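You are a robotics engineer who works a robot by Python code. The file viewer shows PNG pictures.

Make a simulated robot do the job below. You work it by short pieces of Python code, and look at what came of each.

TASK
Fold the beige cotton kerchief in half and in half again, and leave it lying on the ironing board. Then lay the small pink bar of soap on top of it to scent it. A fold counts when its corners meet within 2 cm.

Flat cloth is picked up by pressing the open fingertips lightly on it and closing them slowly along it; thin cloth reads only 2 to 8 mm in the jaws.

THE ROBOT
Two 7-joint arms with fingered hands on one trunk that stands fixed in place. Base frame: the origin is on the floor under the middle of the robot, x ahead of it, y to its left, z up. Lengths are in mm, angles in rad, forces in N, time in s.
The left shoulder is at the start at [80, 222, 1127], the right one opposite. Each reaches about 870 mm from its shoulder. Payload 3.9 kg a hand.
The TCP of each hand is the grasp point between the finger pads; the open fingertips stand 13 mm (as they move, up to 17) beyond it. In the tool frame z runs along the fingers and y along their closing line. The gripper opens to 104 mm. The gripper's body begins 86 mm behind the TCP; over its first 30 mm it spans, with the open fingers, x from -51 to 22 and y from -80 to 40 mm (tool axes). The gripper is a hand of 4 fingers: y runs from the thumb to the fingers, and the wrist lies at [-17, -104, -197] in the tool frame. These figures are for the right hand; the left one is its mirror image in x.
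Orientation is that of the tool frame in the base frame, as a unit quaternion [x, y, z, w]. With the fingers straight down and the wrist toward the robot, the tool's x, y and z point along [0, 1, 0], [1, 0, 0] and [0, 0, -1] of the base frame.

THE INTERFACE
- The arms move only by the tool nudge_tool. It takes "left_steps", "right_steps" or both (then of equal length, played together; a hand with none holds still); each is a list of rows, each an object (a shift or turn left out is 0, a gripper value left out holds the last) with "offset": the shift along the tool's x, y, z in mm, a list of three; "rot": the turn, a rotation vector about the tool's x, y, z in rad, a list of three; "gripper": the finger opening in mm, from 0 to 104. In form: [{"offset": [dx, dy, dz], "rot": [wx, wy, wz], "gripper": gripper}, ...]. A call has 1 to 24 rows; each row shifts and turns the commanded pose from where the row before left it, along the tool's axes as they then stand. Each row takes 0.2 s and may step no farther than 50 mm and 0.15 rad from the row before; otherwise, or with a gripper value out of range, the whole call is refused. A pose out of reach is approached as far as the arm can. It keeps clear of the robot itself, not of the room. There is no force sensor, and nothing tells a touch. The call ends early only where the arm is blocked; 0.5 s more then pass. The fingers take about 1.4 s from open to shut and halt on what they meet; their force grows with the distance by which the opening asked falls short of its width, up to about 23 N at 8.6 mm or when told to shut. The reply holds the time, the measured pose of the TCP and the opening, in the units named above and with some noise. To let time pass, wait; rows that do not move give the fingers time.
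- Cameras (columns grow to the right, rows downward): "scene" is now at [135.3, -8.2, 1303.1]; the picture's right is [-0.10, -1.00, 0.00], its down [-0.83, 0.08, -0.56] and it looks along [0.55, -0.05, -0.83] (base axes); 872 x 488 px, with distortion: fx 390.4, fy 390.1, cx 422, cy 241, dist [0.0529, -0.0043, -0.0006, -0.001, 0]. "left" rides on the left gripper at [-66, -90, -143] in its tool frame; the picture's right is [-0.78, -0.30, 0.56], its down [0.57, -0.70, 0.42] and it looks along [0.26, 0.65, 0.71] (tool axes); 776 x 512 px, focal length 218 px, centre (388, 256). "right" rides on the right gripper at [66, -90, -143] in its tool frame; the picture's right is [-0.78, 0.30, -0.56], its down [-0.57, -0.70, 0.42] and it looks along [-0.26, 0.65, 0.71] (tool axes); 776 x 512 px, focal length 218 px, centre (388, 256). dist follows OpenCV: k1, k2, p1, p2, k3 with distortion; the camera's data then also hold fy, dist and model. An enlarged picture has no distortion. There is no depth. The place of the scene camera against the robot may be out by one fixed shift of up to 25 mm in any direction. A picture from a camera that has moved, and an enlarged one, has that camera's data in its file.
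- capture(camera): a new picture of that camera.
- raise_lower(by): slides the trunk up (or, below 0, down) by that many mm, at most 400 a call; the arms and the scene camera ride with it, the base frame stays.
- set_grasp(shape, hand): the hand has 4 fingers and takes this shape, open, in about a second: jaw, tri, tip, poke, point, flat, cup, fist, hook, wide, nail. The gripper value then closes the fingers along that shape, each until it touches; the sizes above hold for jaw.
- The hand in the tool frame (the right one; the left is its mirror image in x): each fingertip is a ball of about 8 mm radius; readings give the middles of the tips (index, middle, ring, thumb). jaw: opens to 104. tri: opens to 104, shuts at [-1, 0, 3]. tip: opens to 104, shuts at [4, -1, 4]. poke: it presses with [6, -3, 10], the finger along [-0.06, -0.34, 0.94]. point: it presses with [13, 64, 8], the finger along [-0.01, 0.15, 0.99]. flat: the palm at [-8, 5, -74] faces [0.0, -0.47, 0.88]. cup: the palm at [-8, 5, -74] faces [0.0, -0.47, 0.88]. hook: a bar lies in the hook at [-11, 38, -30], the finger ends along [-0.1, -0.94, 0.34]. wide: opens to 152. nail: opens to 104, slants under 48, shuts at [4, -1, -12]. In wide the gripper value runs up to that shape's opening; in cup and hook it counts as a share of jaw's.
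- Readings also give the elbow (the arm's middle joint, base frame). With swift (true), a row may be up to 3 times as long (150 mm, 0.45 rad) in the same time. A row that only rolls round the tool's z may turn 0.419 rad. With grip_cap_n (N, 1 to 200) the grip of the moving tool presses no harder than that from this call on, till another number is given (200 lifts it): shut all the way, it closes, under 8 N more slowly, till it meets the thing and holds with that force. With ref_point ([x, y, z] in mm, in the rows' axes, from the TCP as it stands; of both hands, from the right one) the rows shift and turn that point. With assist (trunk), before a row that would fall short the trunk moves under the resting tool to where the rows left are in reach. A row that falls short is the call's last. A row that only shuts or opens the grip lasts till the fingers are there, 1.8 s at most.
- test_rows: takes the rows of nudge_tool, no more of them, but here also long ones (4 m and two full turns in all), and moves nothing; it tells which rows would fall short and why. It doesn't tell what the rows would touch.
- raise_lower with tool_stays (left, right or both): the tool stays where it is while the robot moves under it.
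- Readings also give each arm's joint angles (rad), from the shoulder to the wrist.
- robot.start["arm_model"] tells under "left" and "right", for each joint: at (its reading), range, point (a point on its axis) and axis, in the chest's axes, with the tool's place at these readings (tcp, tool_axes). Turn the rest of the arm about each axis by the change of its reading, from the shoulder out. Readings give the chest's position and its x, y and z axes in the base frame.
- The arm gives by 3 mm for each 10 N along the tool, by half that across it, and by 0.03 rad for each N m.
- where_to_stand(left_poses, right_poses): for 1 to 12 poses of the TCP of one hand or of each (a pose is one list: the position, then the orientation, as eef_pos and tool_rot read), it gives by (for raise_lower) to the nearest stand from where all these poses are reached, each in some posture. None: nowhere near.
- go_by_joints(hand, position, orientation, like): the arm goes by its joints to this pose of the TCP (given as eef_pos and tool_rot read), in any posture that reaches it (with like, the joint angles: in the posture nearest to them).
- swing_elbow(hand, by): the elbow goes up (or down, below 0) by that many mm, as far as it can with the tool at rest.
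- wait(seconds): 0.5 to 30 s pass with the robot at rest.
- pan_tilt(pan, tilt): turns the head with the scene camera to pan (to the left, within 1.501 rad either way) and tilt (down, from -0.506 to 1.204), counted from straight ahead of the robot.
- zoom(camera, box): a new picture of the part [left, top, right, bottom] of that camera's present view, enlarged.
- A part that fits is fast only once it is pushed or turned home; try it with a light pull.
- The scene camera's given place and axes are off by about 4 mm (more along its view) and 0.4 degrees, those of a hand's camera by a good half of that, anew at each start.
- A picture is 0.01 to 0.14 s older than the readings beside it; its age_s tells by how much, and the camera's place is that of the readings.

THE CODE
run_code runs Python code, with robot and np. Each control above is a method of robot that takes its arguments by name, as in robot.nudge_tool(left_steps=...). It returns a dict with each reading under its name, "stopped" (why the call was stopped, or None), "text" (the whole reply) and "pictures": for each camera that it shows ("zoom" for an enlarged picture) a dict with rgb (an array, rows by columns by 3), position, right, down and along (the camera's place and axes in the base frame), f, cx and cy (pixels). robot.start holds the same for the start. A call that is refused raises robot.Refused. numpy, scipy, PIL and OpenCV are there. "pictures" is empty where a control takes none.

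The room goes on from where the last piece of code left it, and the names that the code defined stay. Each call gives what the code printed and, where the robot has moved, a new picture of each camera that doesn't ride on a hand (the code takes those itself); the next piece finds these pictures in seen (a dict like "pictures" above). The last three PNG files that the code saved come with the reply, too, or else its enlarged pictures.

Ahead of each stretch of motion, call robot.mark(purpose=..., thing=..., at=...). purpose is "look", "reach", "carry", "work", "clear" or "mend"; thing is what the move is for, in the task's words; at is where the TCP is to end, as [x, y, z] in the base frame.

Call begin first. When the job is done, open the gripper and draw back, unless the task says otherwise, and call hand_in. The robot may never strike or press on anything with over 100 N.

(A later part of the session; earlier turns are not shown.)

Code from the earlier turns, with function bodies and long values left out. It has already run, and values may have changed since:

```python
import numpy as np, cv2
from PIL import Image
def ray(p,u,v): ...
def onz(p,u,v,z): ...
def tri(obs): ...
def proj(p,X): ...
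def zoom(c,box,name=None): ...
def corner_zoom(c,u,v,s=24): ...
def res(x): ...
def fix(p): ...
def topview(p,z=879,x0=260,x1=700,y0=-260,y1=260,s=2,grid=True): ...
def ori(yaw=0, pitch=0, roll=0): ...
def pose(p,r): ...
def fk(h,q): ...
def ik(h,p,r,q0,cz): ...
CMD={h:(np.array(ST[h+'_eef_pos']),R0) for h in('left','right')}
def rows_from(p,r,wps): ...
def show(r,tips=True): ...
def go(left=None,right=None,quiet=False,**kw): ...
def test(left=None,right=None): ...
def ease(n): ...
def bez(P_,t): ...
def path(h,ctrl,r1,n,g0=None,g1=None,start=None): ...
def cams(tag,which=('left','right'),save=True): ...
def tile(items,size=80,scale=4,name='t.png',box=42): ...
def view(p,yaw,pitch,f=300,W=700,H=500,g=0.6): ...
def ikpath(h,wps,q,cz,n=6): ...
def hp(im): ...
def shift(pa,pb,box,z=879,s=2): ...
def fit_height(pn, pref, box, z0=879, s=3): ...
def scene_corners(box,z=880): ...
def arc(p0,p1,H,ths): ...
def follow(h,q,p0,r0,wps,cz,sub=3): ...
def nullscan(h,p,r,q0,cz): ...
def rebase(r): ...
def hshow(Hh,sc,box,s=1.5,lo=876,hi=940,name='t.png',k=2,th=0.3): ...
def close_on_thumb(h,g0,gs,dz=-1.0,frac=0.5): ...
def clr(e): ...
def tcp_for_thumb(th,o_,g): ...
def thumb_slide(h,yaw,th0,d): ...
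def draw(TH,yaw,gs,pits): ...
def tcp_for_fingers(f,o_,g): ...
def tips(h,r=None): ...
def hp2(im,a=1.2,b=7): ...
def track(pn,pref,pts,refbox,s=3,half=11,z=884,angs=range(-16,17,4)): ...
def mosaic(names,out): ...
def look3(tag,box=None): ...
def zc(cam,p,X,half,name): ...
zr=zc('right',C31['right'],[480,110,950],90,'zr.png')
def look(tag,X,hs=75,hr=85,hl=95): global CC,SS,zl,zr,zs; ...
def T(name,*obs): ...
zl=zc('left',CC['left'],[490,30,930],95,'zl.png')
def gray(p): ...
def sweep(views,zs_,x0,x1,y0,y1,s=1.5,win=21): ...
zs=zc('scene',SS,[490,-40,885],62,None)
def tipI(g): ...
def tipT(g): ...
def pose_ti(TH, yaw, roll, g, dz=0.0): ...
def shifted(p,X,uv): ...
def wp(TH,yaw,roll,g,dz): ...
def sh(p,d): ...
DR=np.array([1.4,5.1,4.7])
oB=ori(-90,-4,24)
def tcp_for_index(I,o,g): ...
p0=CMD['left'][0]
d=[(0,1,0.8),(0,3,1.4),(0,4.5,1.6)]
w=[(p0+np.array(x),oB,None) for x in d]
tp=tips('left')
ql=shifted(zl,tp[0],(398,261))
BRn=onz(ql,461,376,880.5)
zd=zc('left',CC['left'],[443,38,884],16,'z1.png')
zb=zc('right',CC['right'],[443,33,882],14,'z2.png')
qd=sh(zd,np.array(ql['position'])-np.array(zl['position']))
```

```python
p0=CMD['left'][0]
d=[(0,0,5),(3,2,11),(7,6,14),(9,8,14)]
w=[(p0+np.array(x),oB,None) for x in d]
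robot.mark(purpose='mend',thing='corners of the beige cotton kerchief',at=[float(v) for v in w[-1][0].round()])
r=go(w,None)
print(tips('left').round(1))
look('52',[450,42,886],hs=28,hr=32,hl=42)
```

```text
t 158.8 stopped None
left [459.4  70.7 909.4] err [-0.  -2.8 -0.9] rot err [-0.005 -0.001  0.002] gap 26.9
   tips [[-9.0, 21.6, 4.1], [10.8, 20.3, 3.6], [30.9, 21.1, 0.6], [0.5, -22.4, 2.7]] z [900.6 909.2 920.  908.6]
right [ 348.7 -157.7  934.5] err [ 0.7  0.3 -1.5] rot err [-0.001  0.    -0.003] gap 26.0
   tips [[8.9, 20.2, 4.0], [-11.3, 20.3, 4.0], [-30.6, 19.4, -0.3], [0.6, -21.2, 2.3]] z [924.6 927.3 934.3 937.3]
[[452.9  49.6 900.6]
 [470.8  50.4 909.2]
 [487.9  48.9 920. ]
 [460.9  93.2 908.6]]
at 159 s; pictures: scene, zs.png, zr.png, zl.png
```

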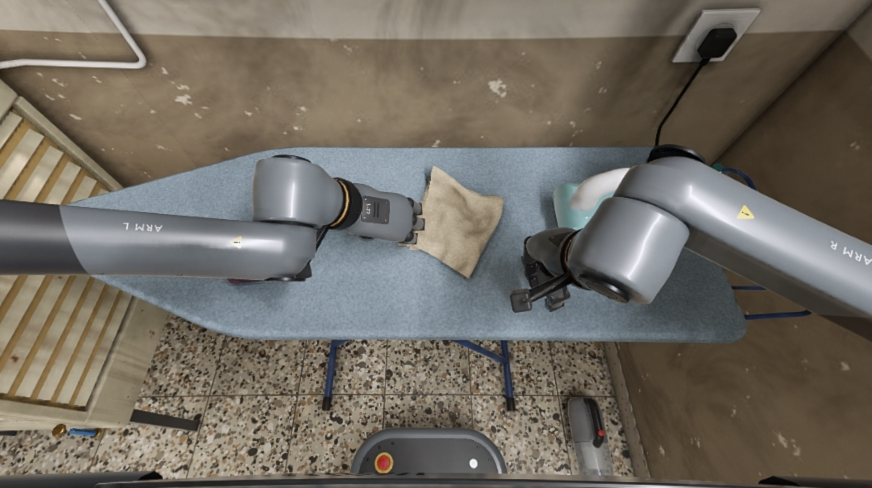

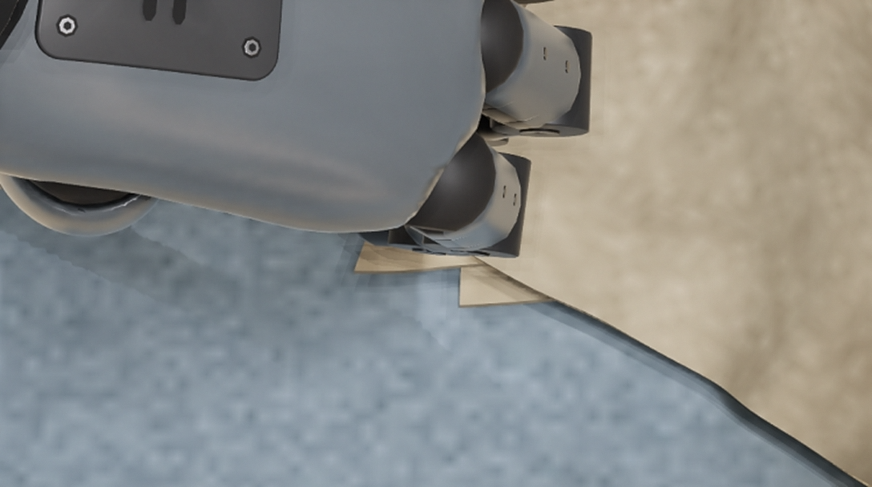

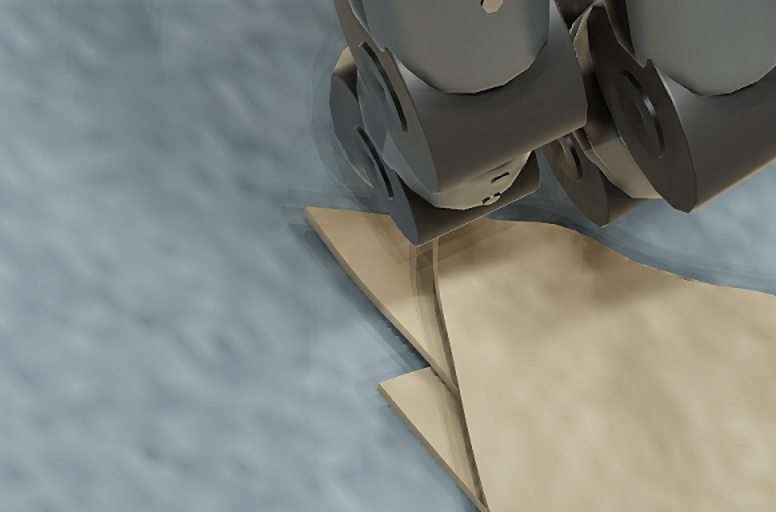

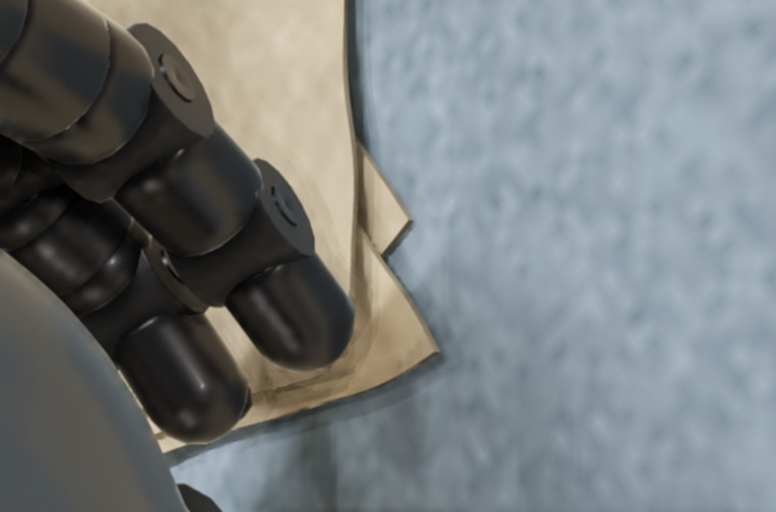

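```python
tp=tips('left')
ql=shifted(zl,tp[0],(301,321));qr=sh(zr,DR)
for nm,a,b,c in (('BR',(440,352),(305,208),(354,272)),('TR',(412,221),(378,385),(460,307))):
    print(nm,onz(ql,*a,880.5).round(1),onz(qr,*b,880.5).round(1),onz(zs,*c,880.5).round(1))
zs2=zc('scene',SS,[500,-30,885],62,'z1.png');zr2=zc('right',CC['right'],[500,-10,890],90,'z2.png')
```

```text
shift [-3.2 -0.3 -2.9]
BR [449.   57.6 880.5] [453.2  61.9 880.5] [448.6  58.6 880.5]
TR [441.5  37.6 880.5] [445.2  40.5 880.5] [440.9  38.  880.5]
at 159 s; pictures: z1.png, z2.png
```

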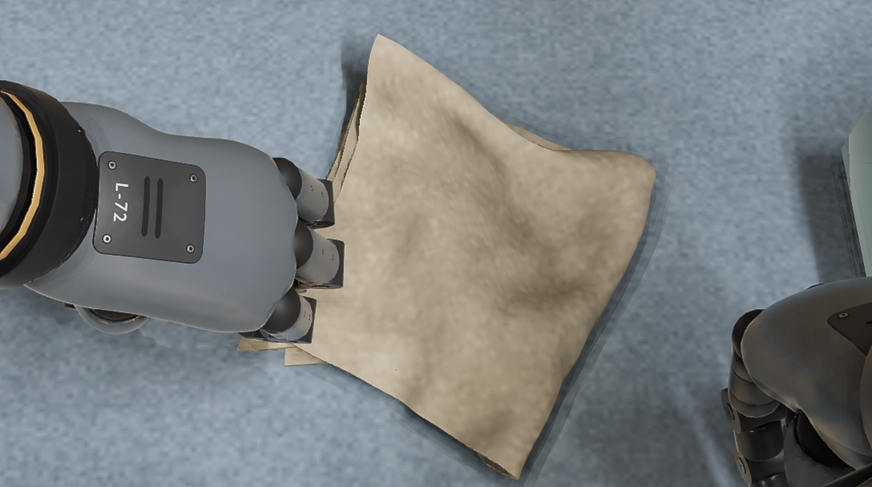

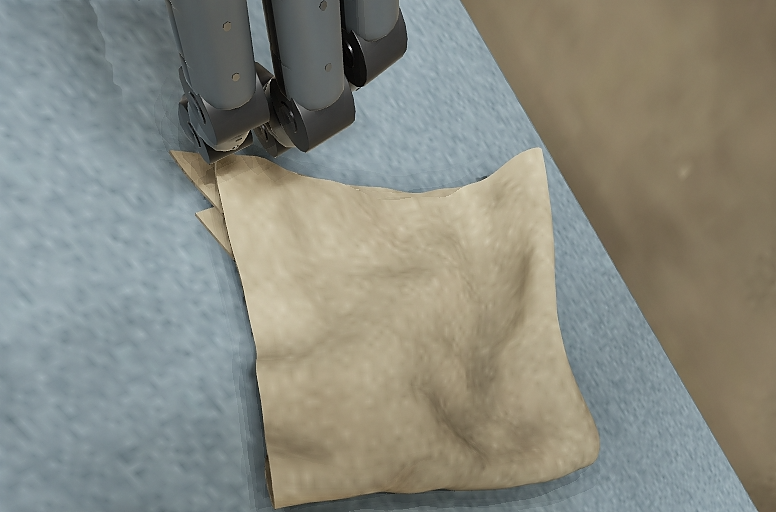

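```python
p0=CMD['left'][0];print(p0)
zp=896.3
w=[([459,77.5,903],oB,None),([458.6,78,898],oB,None),([458.6,78,zp],oB,None),([458,75,zp],oB,None),([456.7,70,zp],oB,None),([455.3,65,zp],oB,None),([454.3,61,zp],oB,None),([454,60,zp],oB,None)]
robot.mark(purpose='mend',thing='corners of the beige cotton kerchief',at=[454,60,896])
r=go(w,None)
print(tips('left').round(1))
look('53',[450,42,886],hs=28,hr=32,hl=42)
```

```text
[459.43818982  73.45399382 910.32412789]
t 160.9 stopped None
left [456.1  58.6 897.3] err [ 2.1 -1.4  1. ] rot err [-0.005 -0.001  0.002] gap 26.2
   tips [[-9.3, 19.6, 3.8], [10.8, 20.3, 3.6], [30.9, 21.1, 0.6], [0.5, -22.4, 2.7]] z [888.8 897.1 907.9 896.5]
right [ 348.5 -157.5  934.6] err [ 0.5  0.5 -1.4] rot err [-0.001  0.    -0.003] gap 26.0
   tips [[8.9, 20.2, 4.0], [-11.3, 20.3, 4.0], [-30.6, 19.4, -0.3], [0.6, -21.2, 2.3]] z [924.7 927.4 934.4 937.4]
[[449.2  39.5 888.8]
 [467.5  38.3 897.1]
 [484.6  36.8 907.9]
 [457.6  81.1 896.5]]
at 161 s; pictures: scene, zs.png, zr.png, zl.png
```

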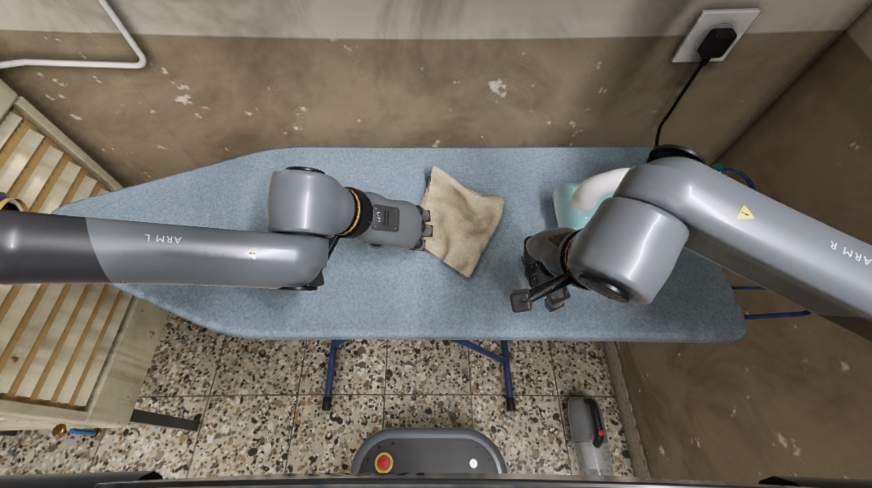

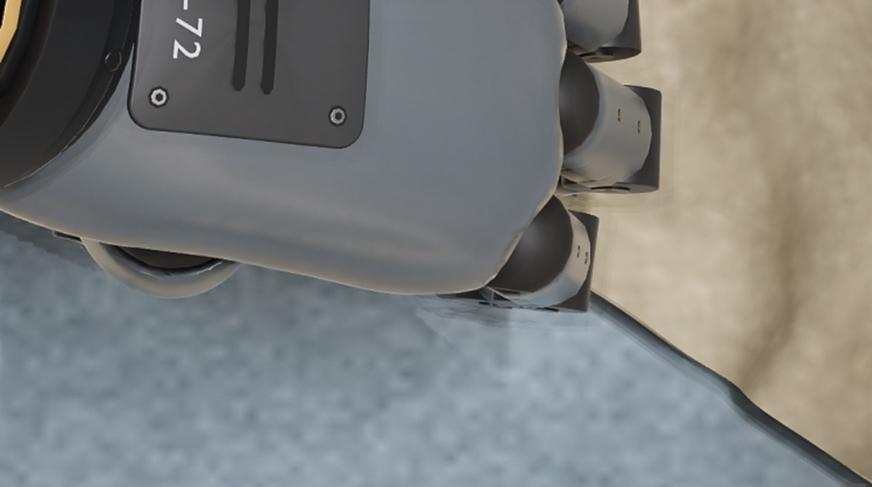

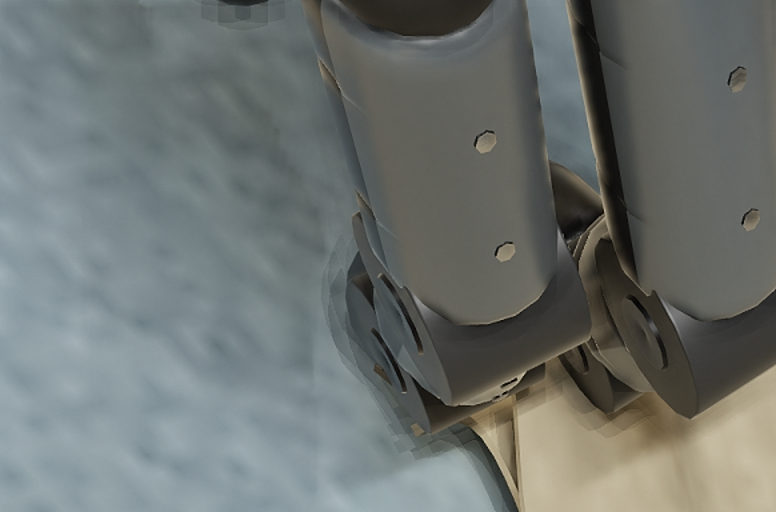

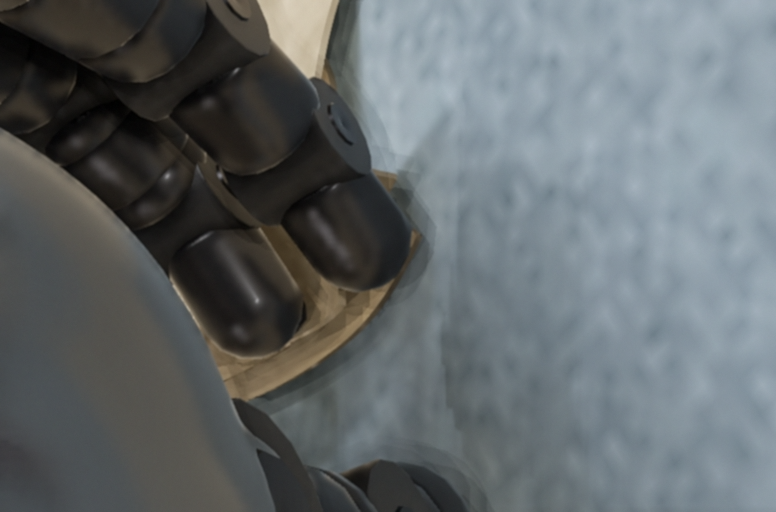

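```python
tp=tips('left')
ql=shifted(zl,tp[0],(360,242));qr=sh(zr,DR)
print('BR',onz(ql,425,235,881).round(1),'TR',onz(ql,398,177,880.5).round(1),onz(qr,375,368,881).round(1),onz(qr,415,430,880.5).round(1))
zd=zc('left',CC['left'],[446,36,884],18,'z1.png');zb=zc('right',CC['right'],[446,28,884],16,'z2.png')
```

```text
shift [-1.1  0.5 -1.6]
BR [444.2  41.8 881. ] TR [444.3  30.4 880.5] [447.   42.1 881. ] [446.5  34.2 880.5]
at 161 s; pictures: z1.png, z2.png
```

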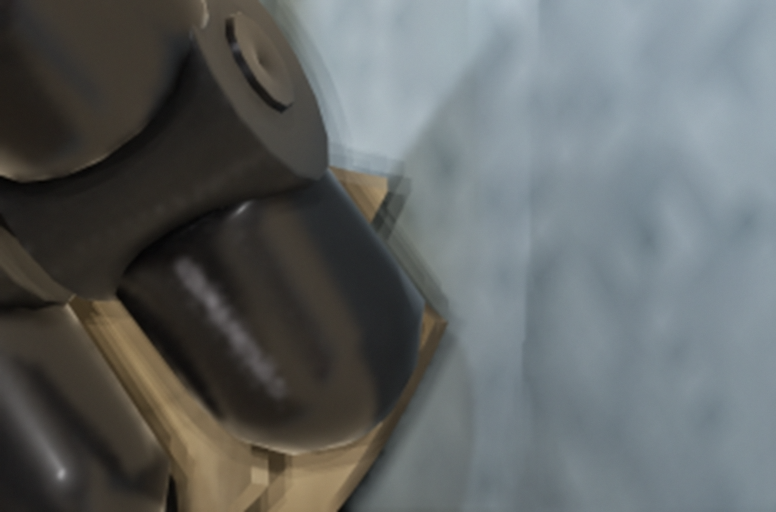

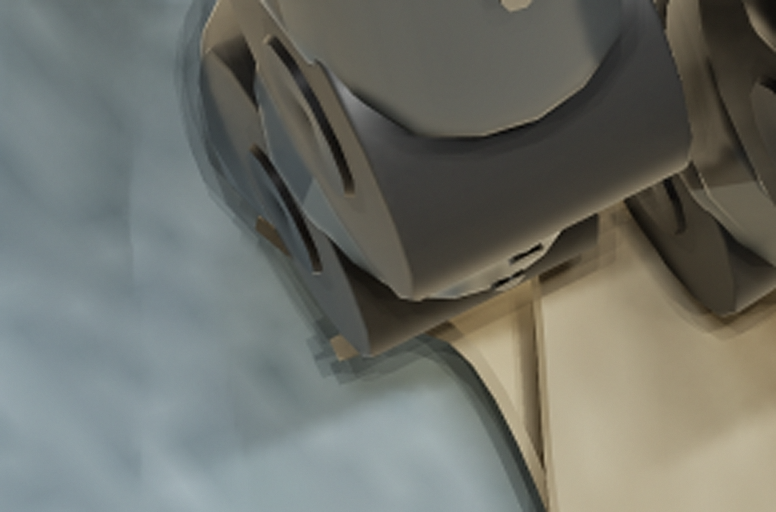

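```python
p0,o0=CMD['left']
oC=ori(-15,3,0);gC=34
pC=tcp_for_thumb([450,40,915],oC,gC)
w=[(p0+[0.5,-0.5,4],o0,None)]
w+=path('left',[p0+[0,-2,30],pC+[0,5,12],pC],oC,13,g0=26,g1=gC,start=(w[0][0],o0))
w=[(p,o,None) for p,o,g in w];w[5]=(w[5][0],w[5][1],30);w[7]=(w[7][0],w[7][1],gC)
print(test(w,None),max(np.linalg.norm(x['rot']) for x in rows_from(*CMD['left'],w)))
print([round(min((p+o.apply(t))[2] for t in (tipI(30),tipT(30),[11,22,4],[31,22,0])),0) for p,o,g in w])
robot.mark(purpose='mend',thing='corners of the beige cotton kerchief',at=[float(v) for v in pC.round()])
r=go(w,None)
print(tips('left').round(1))
look('54',[475,35,886],hs=32,hr=45,hl=70)
```

```text
every row is in reach
left fingertips at the last pose, as now bent (base frame): [[493.0, 18.0, 916.0], [499.0, 37.0, 916.0], [504.0, 56.0, 920.0], [454.0, 37.0, 915.0]] 0.14453981757396325
[np.float64(892.0), np.float64(895.0), np.float64(899.0), np.float64(904.0), np.float64(910.0), np.float64(914.0), np.float64(918.0), np.float64(920.0), np.float64(921.0), np.float64(920.0), np.float64(919.0), np.float64(918.0), np.float64(916.0), np.float64(915.0)]
t 164.2 stopped None
left [476.2  30.3 919.4] err [ 1.8 -3.1  0.1] rot err [-0.003 -0.007  0.006] gap 33.0
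   tips [[-9.1, 25.0, 4.3], [10.6, 23.7, 4.2], [32.5, 24.8, -0.6], [-0.4, -25.9, 2.7]] z [916.6 916.6 921.5 915.2]
right [ 348.7 -157.6  934.5] err [ 0.7  0.4 -1.5] rot err [-0.001  0.    -0.003] gap 26.0
   tips [[8.9, 20.2, 4.0], [-11.3, 20.3, 4.0], [-30.6, 19.4, -0.3], [0.6, -21.2, 2.3]] z [924.6 927.3 934.3 937.3]
[[498.3  15.1 916.6]
 [502.   34.5 916.6]
 [508.3  55.5 921.5]
 [451.2  36.4 915.2]]
at 164 s; pictures: scene, zs.png, zr.png, zl.png
```

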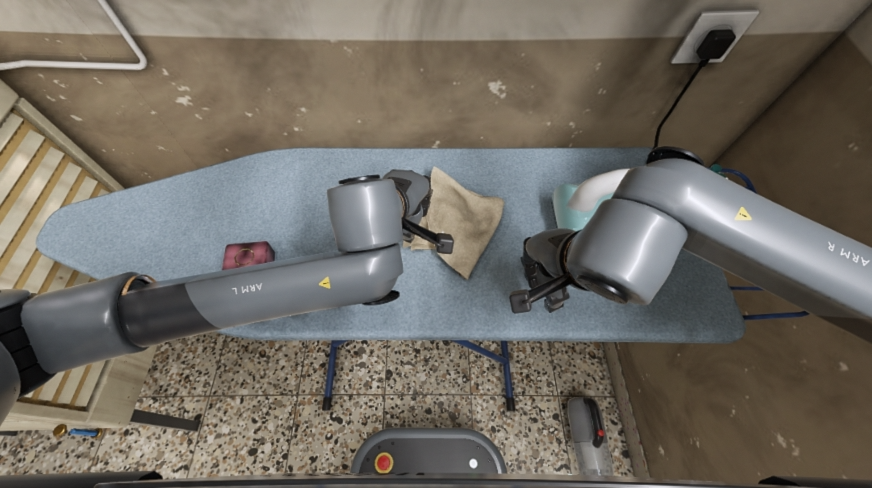

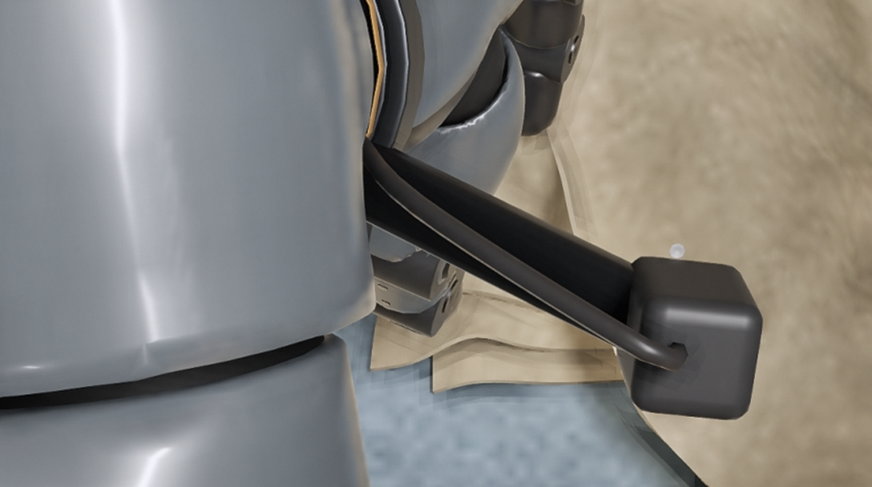

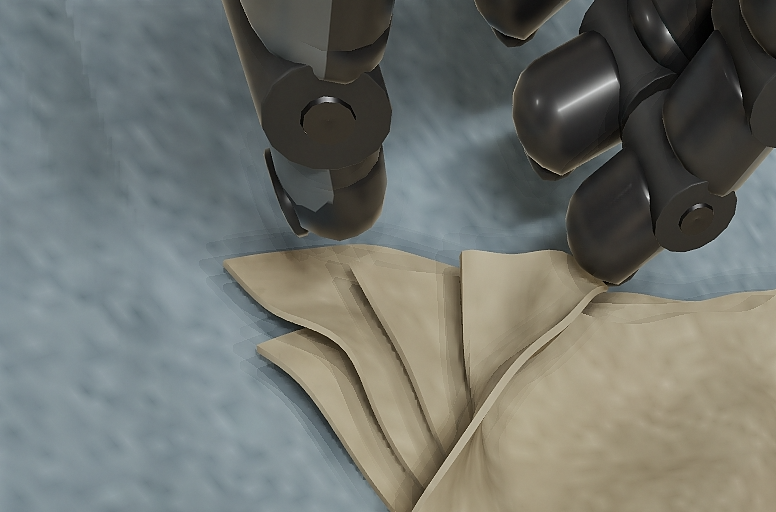

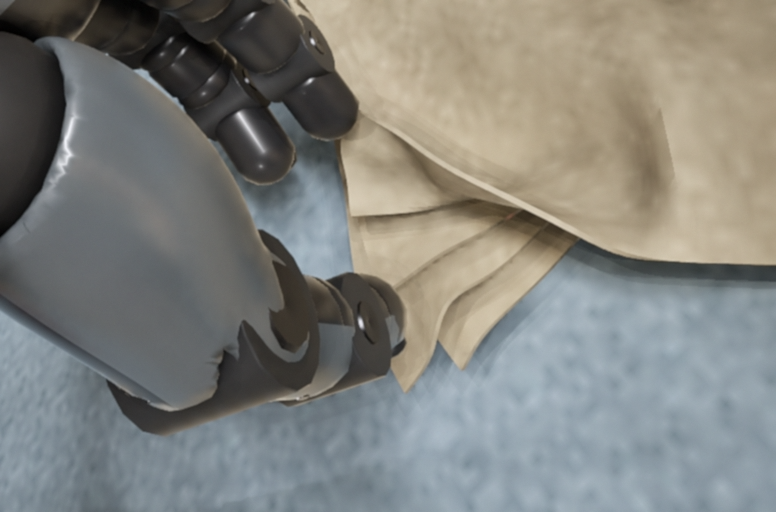

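```python
zd=zc('left',CC['left'],[478,22,892],34,'z1.png');zb=zc('right',CC['right'],[478,25,892],26,'z2.png');za=zc('scene',SS,[480,15,892],24,'z3.png')
```

```text
at 164 s; pictures: z1.png, z2.png, z3.png
```

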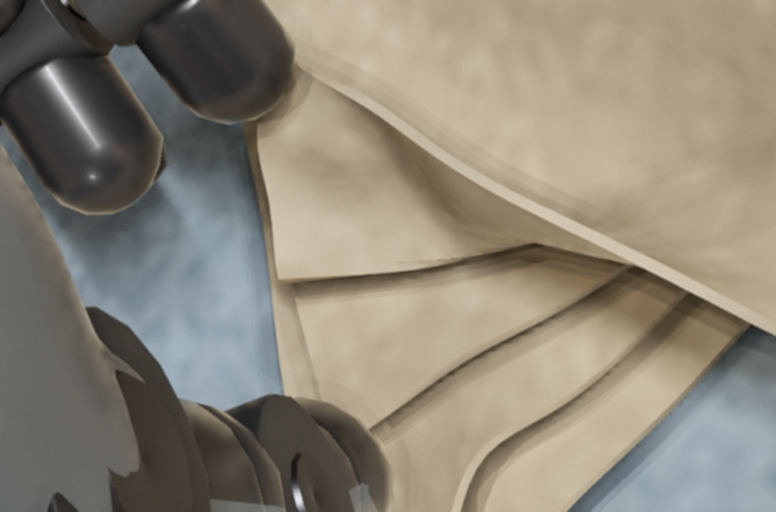

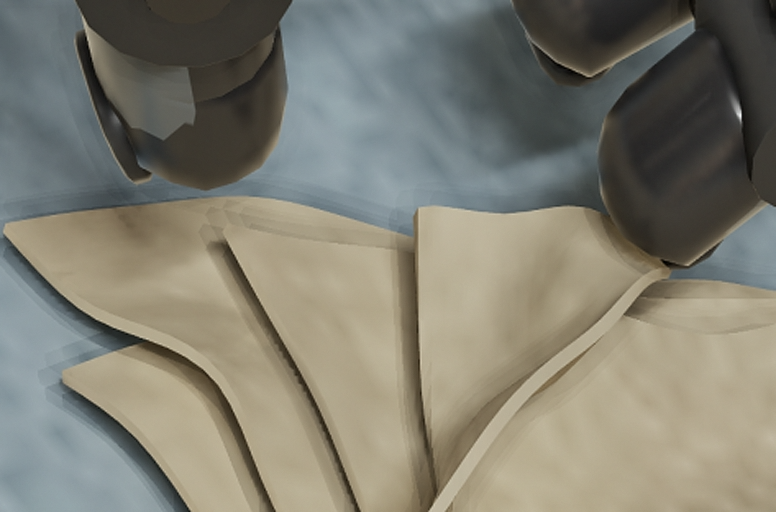

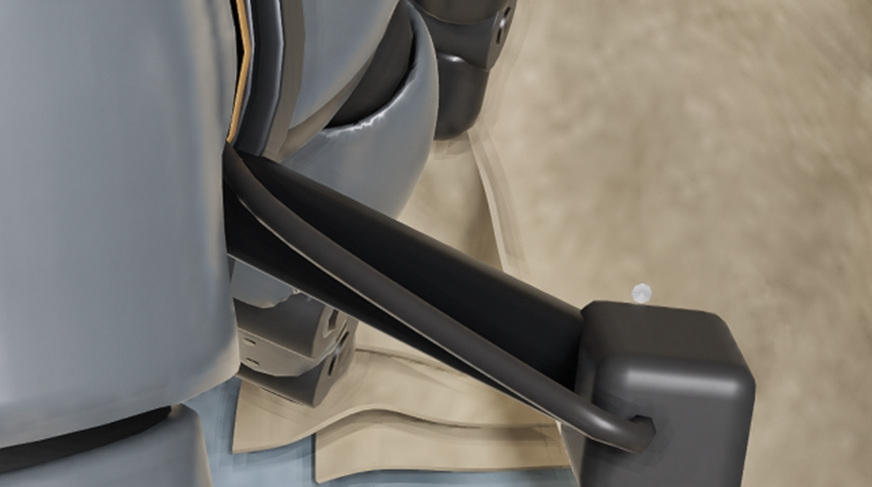

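```python
tp=tips('left')
ql=shifted(zl,tp[0],(326,104));qr=shifted(zr,tp[1],(553,112))
print('right cam', 'BR',onz(qr,223,262,881).round(1),'TR',onz(qr,255,348,880.5).round(1),'BL',onz(qr,350,262,883).round(1))
print('left cam','BR',onz(ql,405,391,881).round(1),'TR',onz(ql,461,371,880.5).round(1))
print('scene','BR',onz(zs,370,370,881).round(1),'TR',onz(zs,434,392,880.5).round(1))
pin=tp[0]
T('BR',(qr,223,262),(ql,405,391));T('TR',(qr,255,348),(ql,461,371));T('TL',(qr,605,288),(ql,358,112));T('curl',(qr,462,251),(ql,352,216))
qb=sh(zb,np.array(qr['position'])-np.array(zr['position']));qd=sh(zd,np.array(ql['position'])-np.array(zl['position']))
print('BL near edge',[onz(qb,*a,883)[:2].round(1).tolist() for a in ((224,228),(290,350),(355,500))],[onz(qd,*a,883)[:2].round(1).tolist() for a in ((372,428),(450,370),(630,268))])
Image.fromarray(topview(qr,882,420,520,-20,70,8)).save('top.png')
```

```text
shift [-0.4 -1.9 -0.8]
shift [1.2 1.5 2.6]
right cam BR [449.5  48.6 881. ] TR [443.9  34.5 880.5] BL [472.3  41.5 883. ]
left cam BR [449.1  50.3 881. ] TR [443.3  36.5 880.5]
scene BR [447.   50.5 881. ] TR [441.8  36.3 880.5]
BR [450.7  50.4 878.9] [0.8 0.8] rel [-48.  35. -38.] d 70.2
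TR [445.1  36.5 878.1] [1. 1.] rel [-53.  21. -39.] d 69.1
TL [500.5  11.7 904.7] [0.9 0.9] rel [  2.  -3. -12.] d 12.6
curl [488.   32.5 892.1] [0.7 0.7] rel [-10.  17. -24.] d 31.8
BL near edge [[472.3, 41.4], [469.5, 28.3], [464.2, 12.4]] [[468.7, 36.9], [466.7, 24.8], [459.3, 0.7]]
at 164 s; pictures: top.png
```

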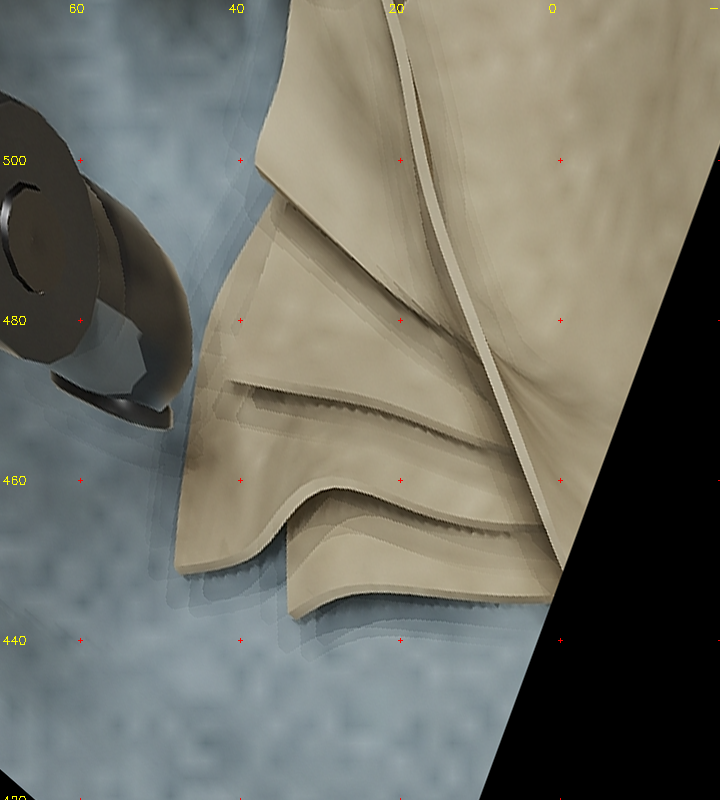

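```python
def wt(TH,yaw,pit,g,setg=True):
    o=ori(yaw,pit,0);return (tcp_for_thumb(TH,o,g),o,g if setg else None)
w=[wt([456,39,913],-15,5,34,False),wt([465,37.5,908],-15,8,37),wt([472,36.5,901],-15,12,41),wt([475,36.3,895],-15,14,44),wt([475,36.3,891.5],-15,15,44,False),wt([475,36.3,890.7],-15,15,44,False)]
for x in w: print((x[0]+x[1].apply(tipI(x[2] or 44))).round(1))
w+=[wt([475-d,36.3+d*0.12,890.7],-15,15,44,False) for d in (2,7,13,18,20)]
print(test(w,None))
robot.mark(purpose='mend',thing='corners of the beige cotton kerchief',at=[float(v) for v in w[-1][0].round()])
r=go(w,None)
print(tips('left').round(1))
look('55',[470,32,886],hs=32,hr=42,hl=65)
```

```text
[506.8  16.6 916.8]
[513.6  15.7 914.4]
[523.9  13.8 911.9]
[529.3  13.  908.5]
[529.   13.  906.1]
[529.   13.  905.3]
every row is in reach
left fingertips at the last pose, as now bent (base frame): [[506.0, 14.0, 904.0], [510.0, 34.0, 904.0], [515.0, 54.0, 908.0], [460.0, 36.0, 892.0]]
t 166.8 stopped None
left [484.9  28.5 903.3] err [ 2.2 -2.8  1.8] rot err [-0.003 -0.004  0.001] gap 43.7
   tips [[-8.3, 30.0, 4.1], [11.1, 30.0, 3.6], [32.3, 29.7, 0.6], [0.0, -29.8, 4.1]] z [907.3 907.7 910.5 891.5]
right [ 348.6 -157.7  934.5] err [ 0.6  0.3 -1.5] rot err [-0.001  0.    -0.003] gap 26.0
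   tips [[8.9, 20.2, 4.0], [-11.3, 20.3, 4.0], [-30.6, 19.4, -0.3], [0.6, -21.2, 2.3]] z [924.6 927.3 934.3 937.3]
[[511.8  12.8 907.3]
 [516.6  31.5 907.7]
 [521.1  52.3 910.5]
 [458.2  35.6 891.5]]
at 167 s; pictures: scene, zs.png, zr.png, zl.png
```

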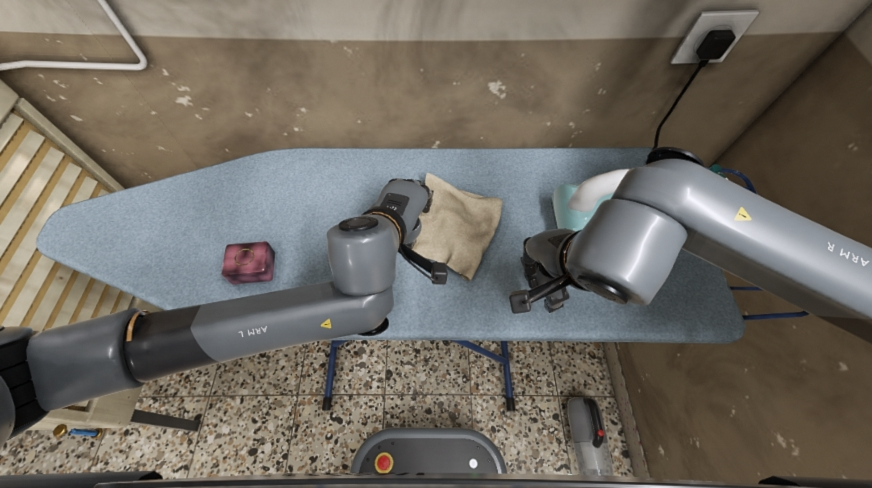

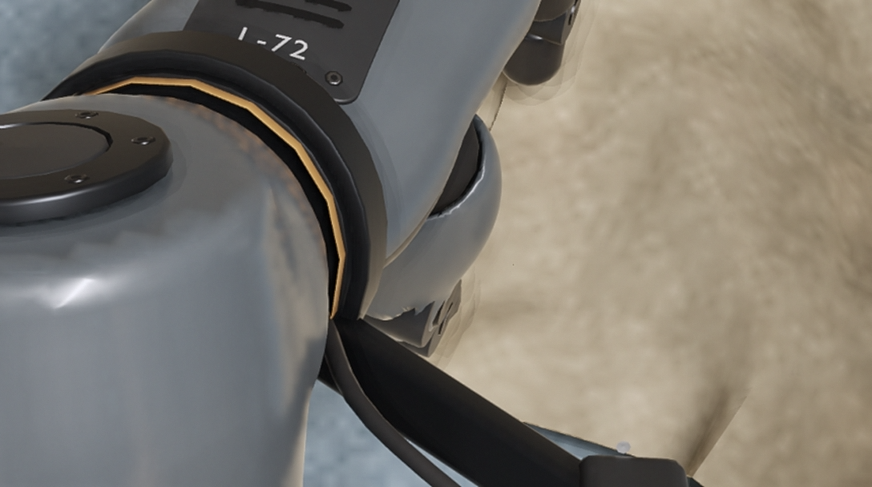

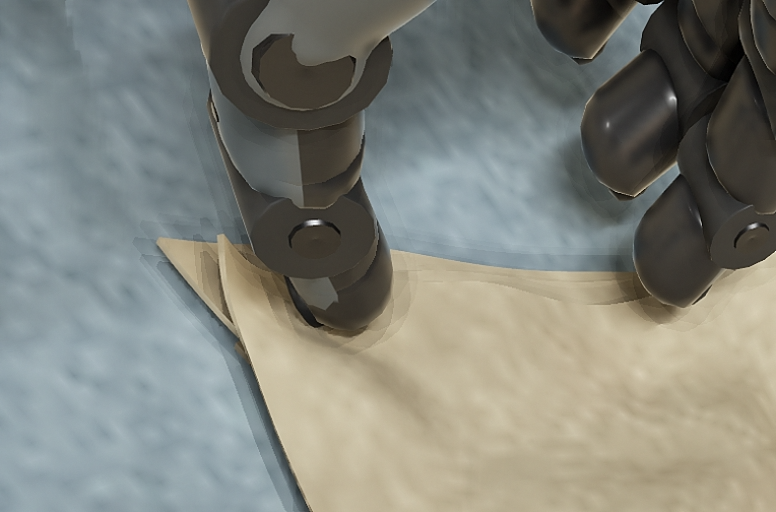

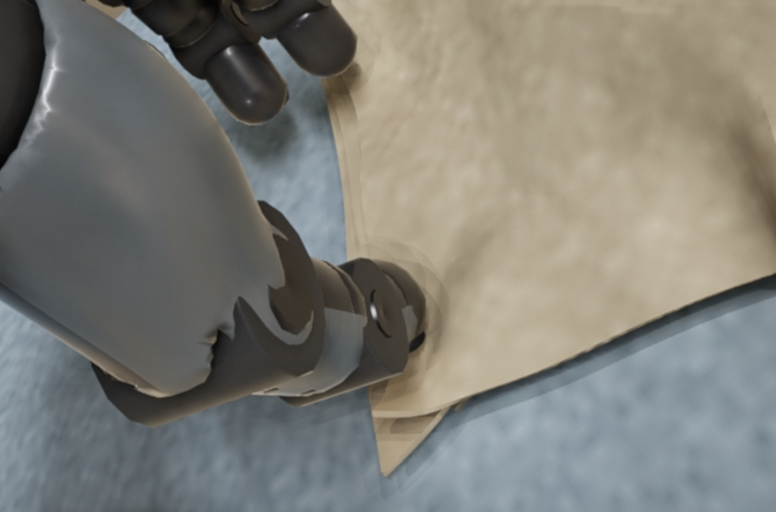

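```python
tp=tips('left')
ql=shifted(zl,tp[0],(323,41));qr=shifted(zr,tp[1],(626,143))
pin=tp[3]
T('BR',(qr,157,238),(ql,384,478));T('TL',(qr,219,235),(ql,374,413));T('TR',(qr,237,348),(ql,453,410))
print(onz(qr,157,238,881).round(1),onz(ql,384,478,881).round(1))
zd=zc('left',CC['left'],[448,38,884],24,'z1.png');zb=zc('right',CC['right'],[450,38,884],16,'z2.png')
zs2=zc('scene',SS,[500,-30,885],62,'z3.png')
```

```text
shift [-0.1 -0.7 -0.3]
shift [0.9 4.1 3.6]
BR [439.   54.5 880.7] [0.7 0.7] rel [-19.  19. -11.] d 29.0
TL [445.7  49.  886. ] [0.3 0.3] rel [-12.  13.  -5.] d 19.1
TR [443.7  39.5 874. ] [0.3 0.3] rel [-14.   4. -17.] d 23.0
[439.5  54.2 881. ] [438.1  54.5 881. ]
at 167 s; pictures: z1.png, z2.png, z3.png
```

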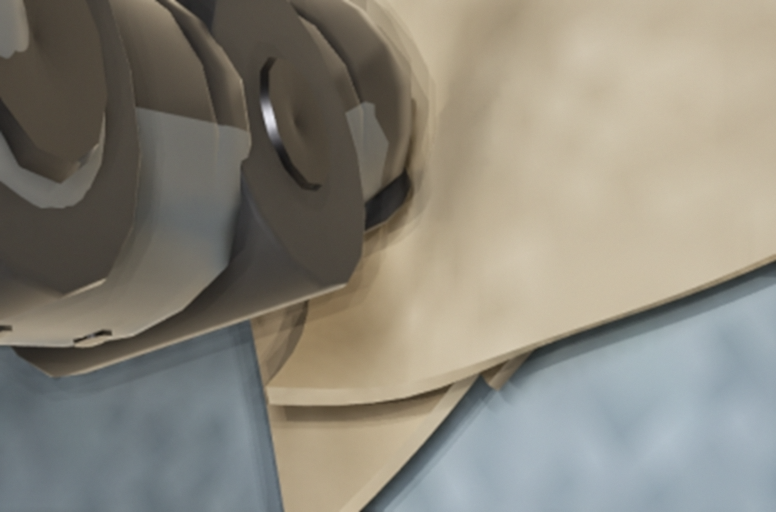

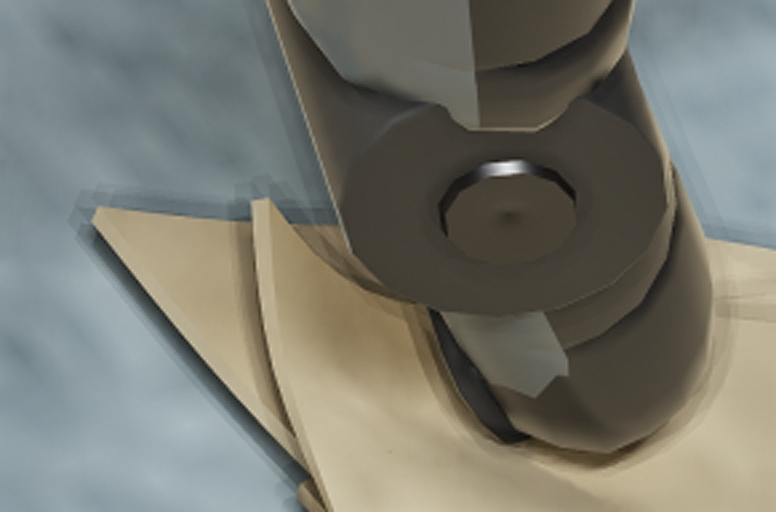

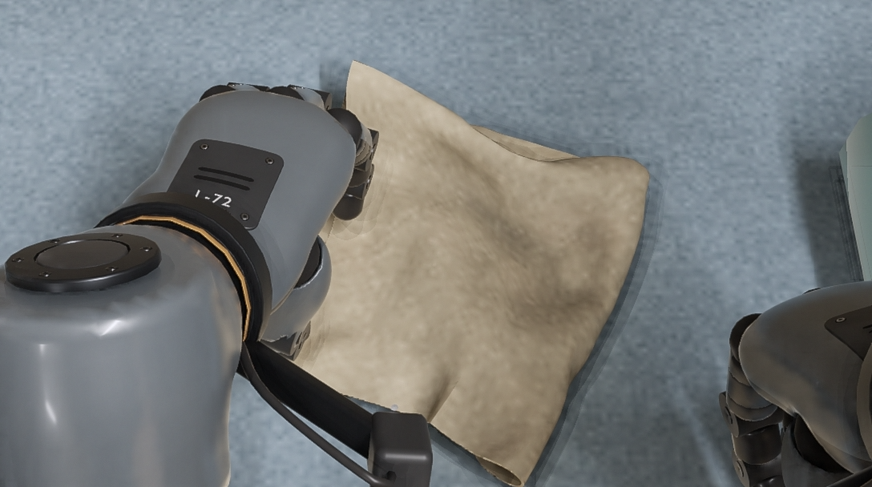

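```python
p0,o0=CMD['left']
oD=ori(-25,6,0)
w=[(p0+[1,0,5],o0,None),(p0+[1,3,16],o0,None)]
w+=path('left',[p0+[0,15,45],[478,80,955],[478,105,955]],oD,6,start=(w[-1][0],o0))
robot.mark(purpose='clear',thing='beige cotton kerchief',at=[478,105,955])
r=go(w,None)
look('56',[455,40,884],hs=18,hr=20,hl=30)
```

```text
t 168.9 stopped None
left [478.4 102.3 953.5] err [ 0.4 -2.7 -1.5] rot err [-0.005 -0.007  0.004] gap 44.2
   tips [[-8.3, 30.0, 4.1], [11.1, 30.0, 3.6], [32.3, 29.7, 0.6], [-0.1, -30.5, 2.8]] z [952.8 953.3 956.2 947.3]
right [ 348.7 -157.7  934.5] err [ 0.7  0.3 -1.5] rot err [-0.001  0.    -0.003] gap 26.0
   tips [[8.9, 20.2, 4.0], [-11.3, 20.3, 4.0], [-30.6, 19.4, -0.3], [0.6, -21.2, 2.3]] z [924.6 927.3 934.3 937.3]
at 169 s; pictures: scene, zs.png, zr.png, zl.png
```

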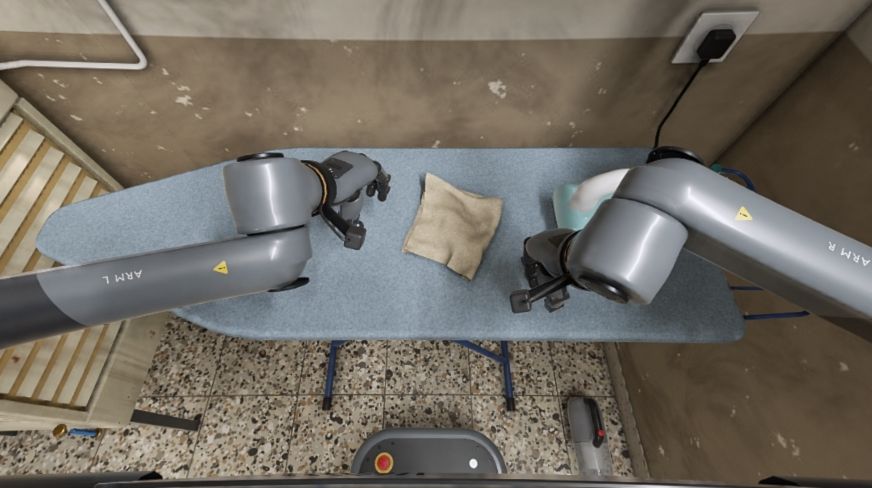

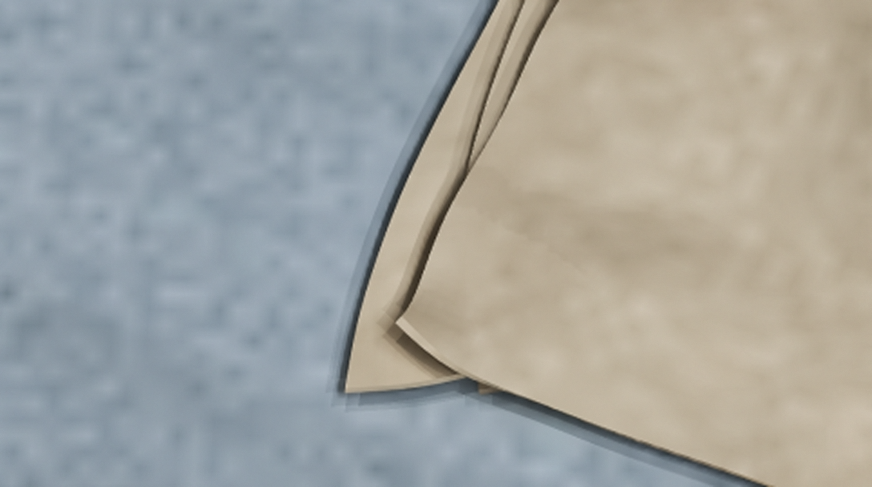

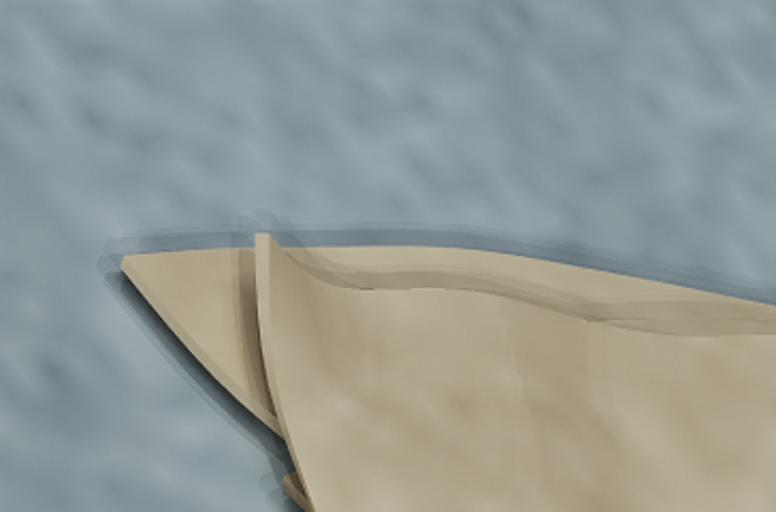

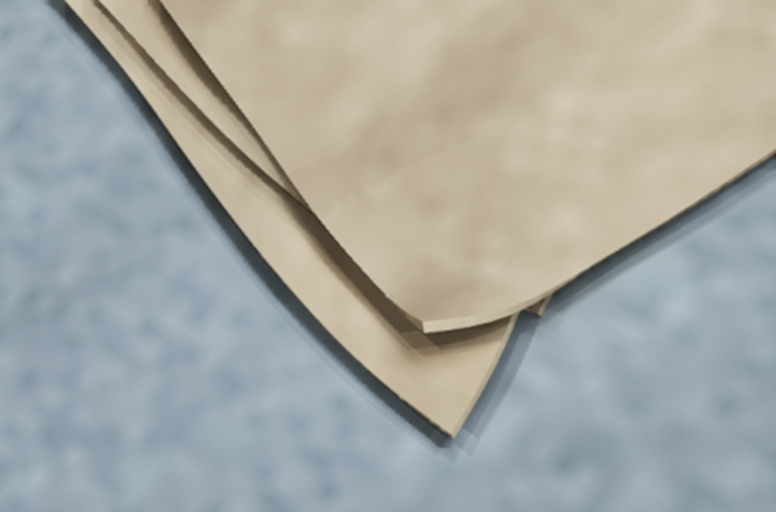

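```python
print('BR',onz(zs,345,392,881).round(1),'TR',onz(zs,481,393,880.5).round(1),'TL',onz(zs,397,320,888).round(1))
print('Btop edge',[onz(zs,*a,883)[:2].round(1).tolist() for a in ((470,168),(487,90),(523,5))])
print('left: BR',onz(zl,453,437,881).round(1),'TR',onz(zl,541,315,880.5).round(1),'Btop edge',[onz(zl,*a,883)[:2].round(1).tolist() for a in ((300,203),(200,118),(100,2))])
zs3=zc('scene',SS,[490,-35,885],60,None);Image.fromarray(topview(zs3,882,360,630,-160,100,3)).save('top.png')
zl3=zc('left',CC['left'],[560,5,895],50,'z1.png');zr3=zc('right',CC['right'],[560,5,895],42,'z2.png')
```

```text
BR [436.6  52.1 881. ] TR [436.7  35.4 880.5] TL [442.9  45.6 888. ]
Btop edge [[467.5, 37.1], [479.0, 35.1], [491.7, 30.6]]
left: BR [440.2  52.8 881. ] TR [440.4  36.5 880.5] Btop edge [[468.9, 38.4], [486.4, 34.7], [509.3, 26.6]]
at 169 s; pictures: top.png, z1.png, z2.png
```

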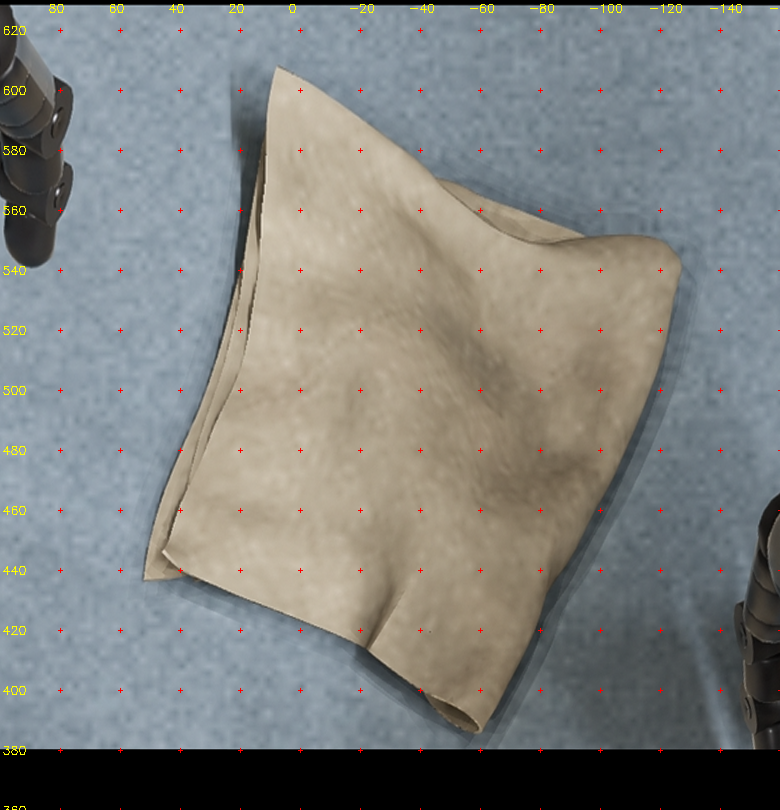

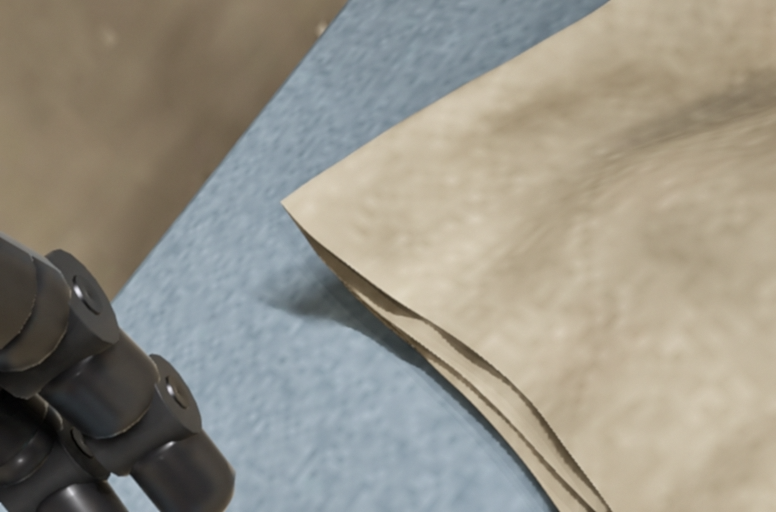

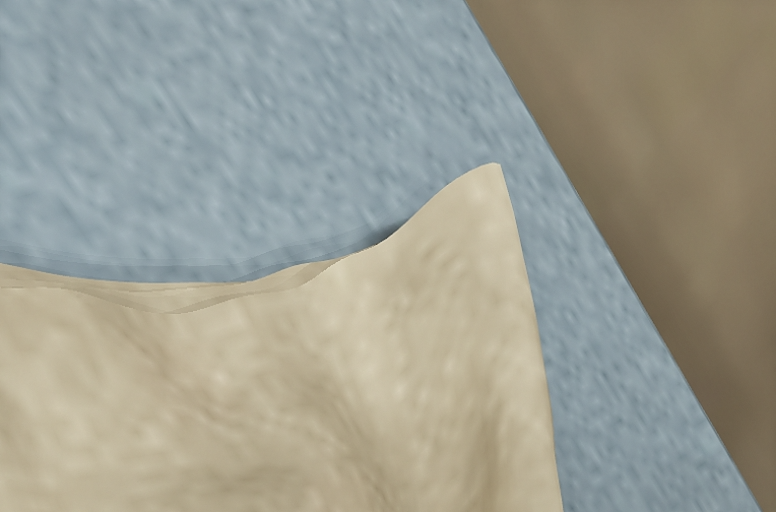

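```python
TH=np.array([441.5,51.5,889.2])
pA,oA,pp=pose_ti(TH,-10,0,47,0.8);print(pA.round(1),pp,(pA+oA.apply(tipI(47))).round(1))
w=path('left',[[476,70,945],pA+[0,0,35],pA+[0,0,14]],oA,7)
w=[(p,o,None) for p,o,g in w];w[1]=(w[1][0],w[1][1],47)
robot.mark(purpose='mend',thing='corners of the beige cotton kerchief',at=[float(v) for v in (pA+[0,0,14]).round()])
r=go(w,None)
tp=tips('left');print(tp.round(1))
look('57',[475,38,888],hs=32,hr=42,hl=62)
```

```text
[472.9  46.  893.1] 1.6368738119477626 [502.1  32.2 890. ]
t 170.6 stopped None
left [474.   44.5 906.3] err [ 1.1 -1.5 -0.8] rot err [-0.003  0.     0.   ] gap 46.1
   tips [[-9.7, 31.2, 3.9], [10.7, 31.5, 3.7], [30.8, 31.2, 0.0], [0.3, -32.1, 3.5]] z [903.3 903.5 907.1 901.9]
right [ 348.9 -157.7  934.5] err [ 0.9  0.3 -1.5] rot err [-0.001  0.    -0.003] gap 26.0
   tips [[8.9, 20.2, 4.0], [-11.3, 20.3, 4.0], [-30.6, 19.4, -0.3], [0.6, -21.2, 2.3]] z [924.6 927.3 934.3 937.3]
[[503.1  29.5 903.3]
 [507.   49.6 903.5]
 [510.1  69.4 907.1]
 [442.5  50.3 901.9]]
at 171 s; pictures: scene, zs.png, zr.png, zl.png
```

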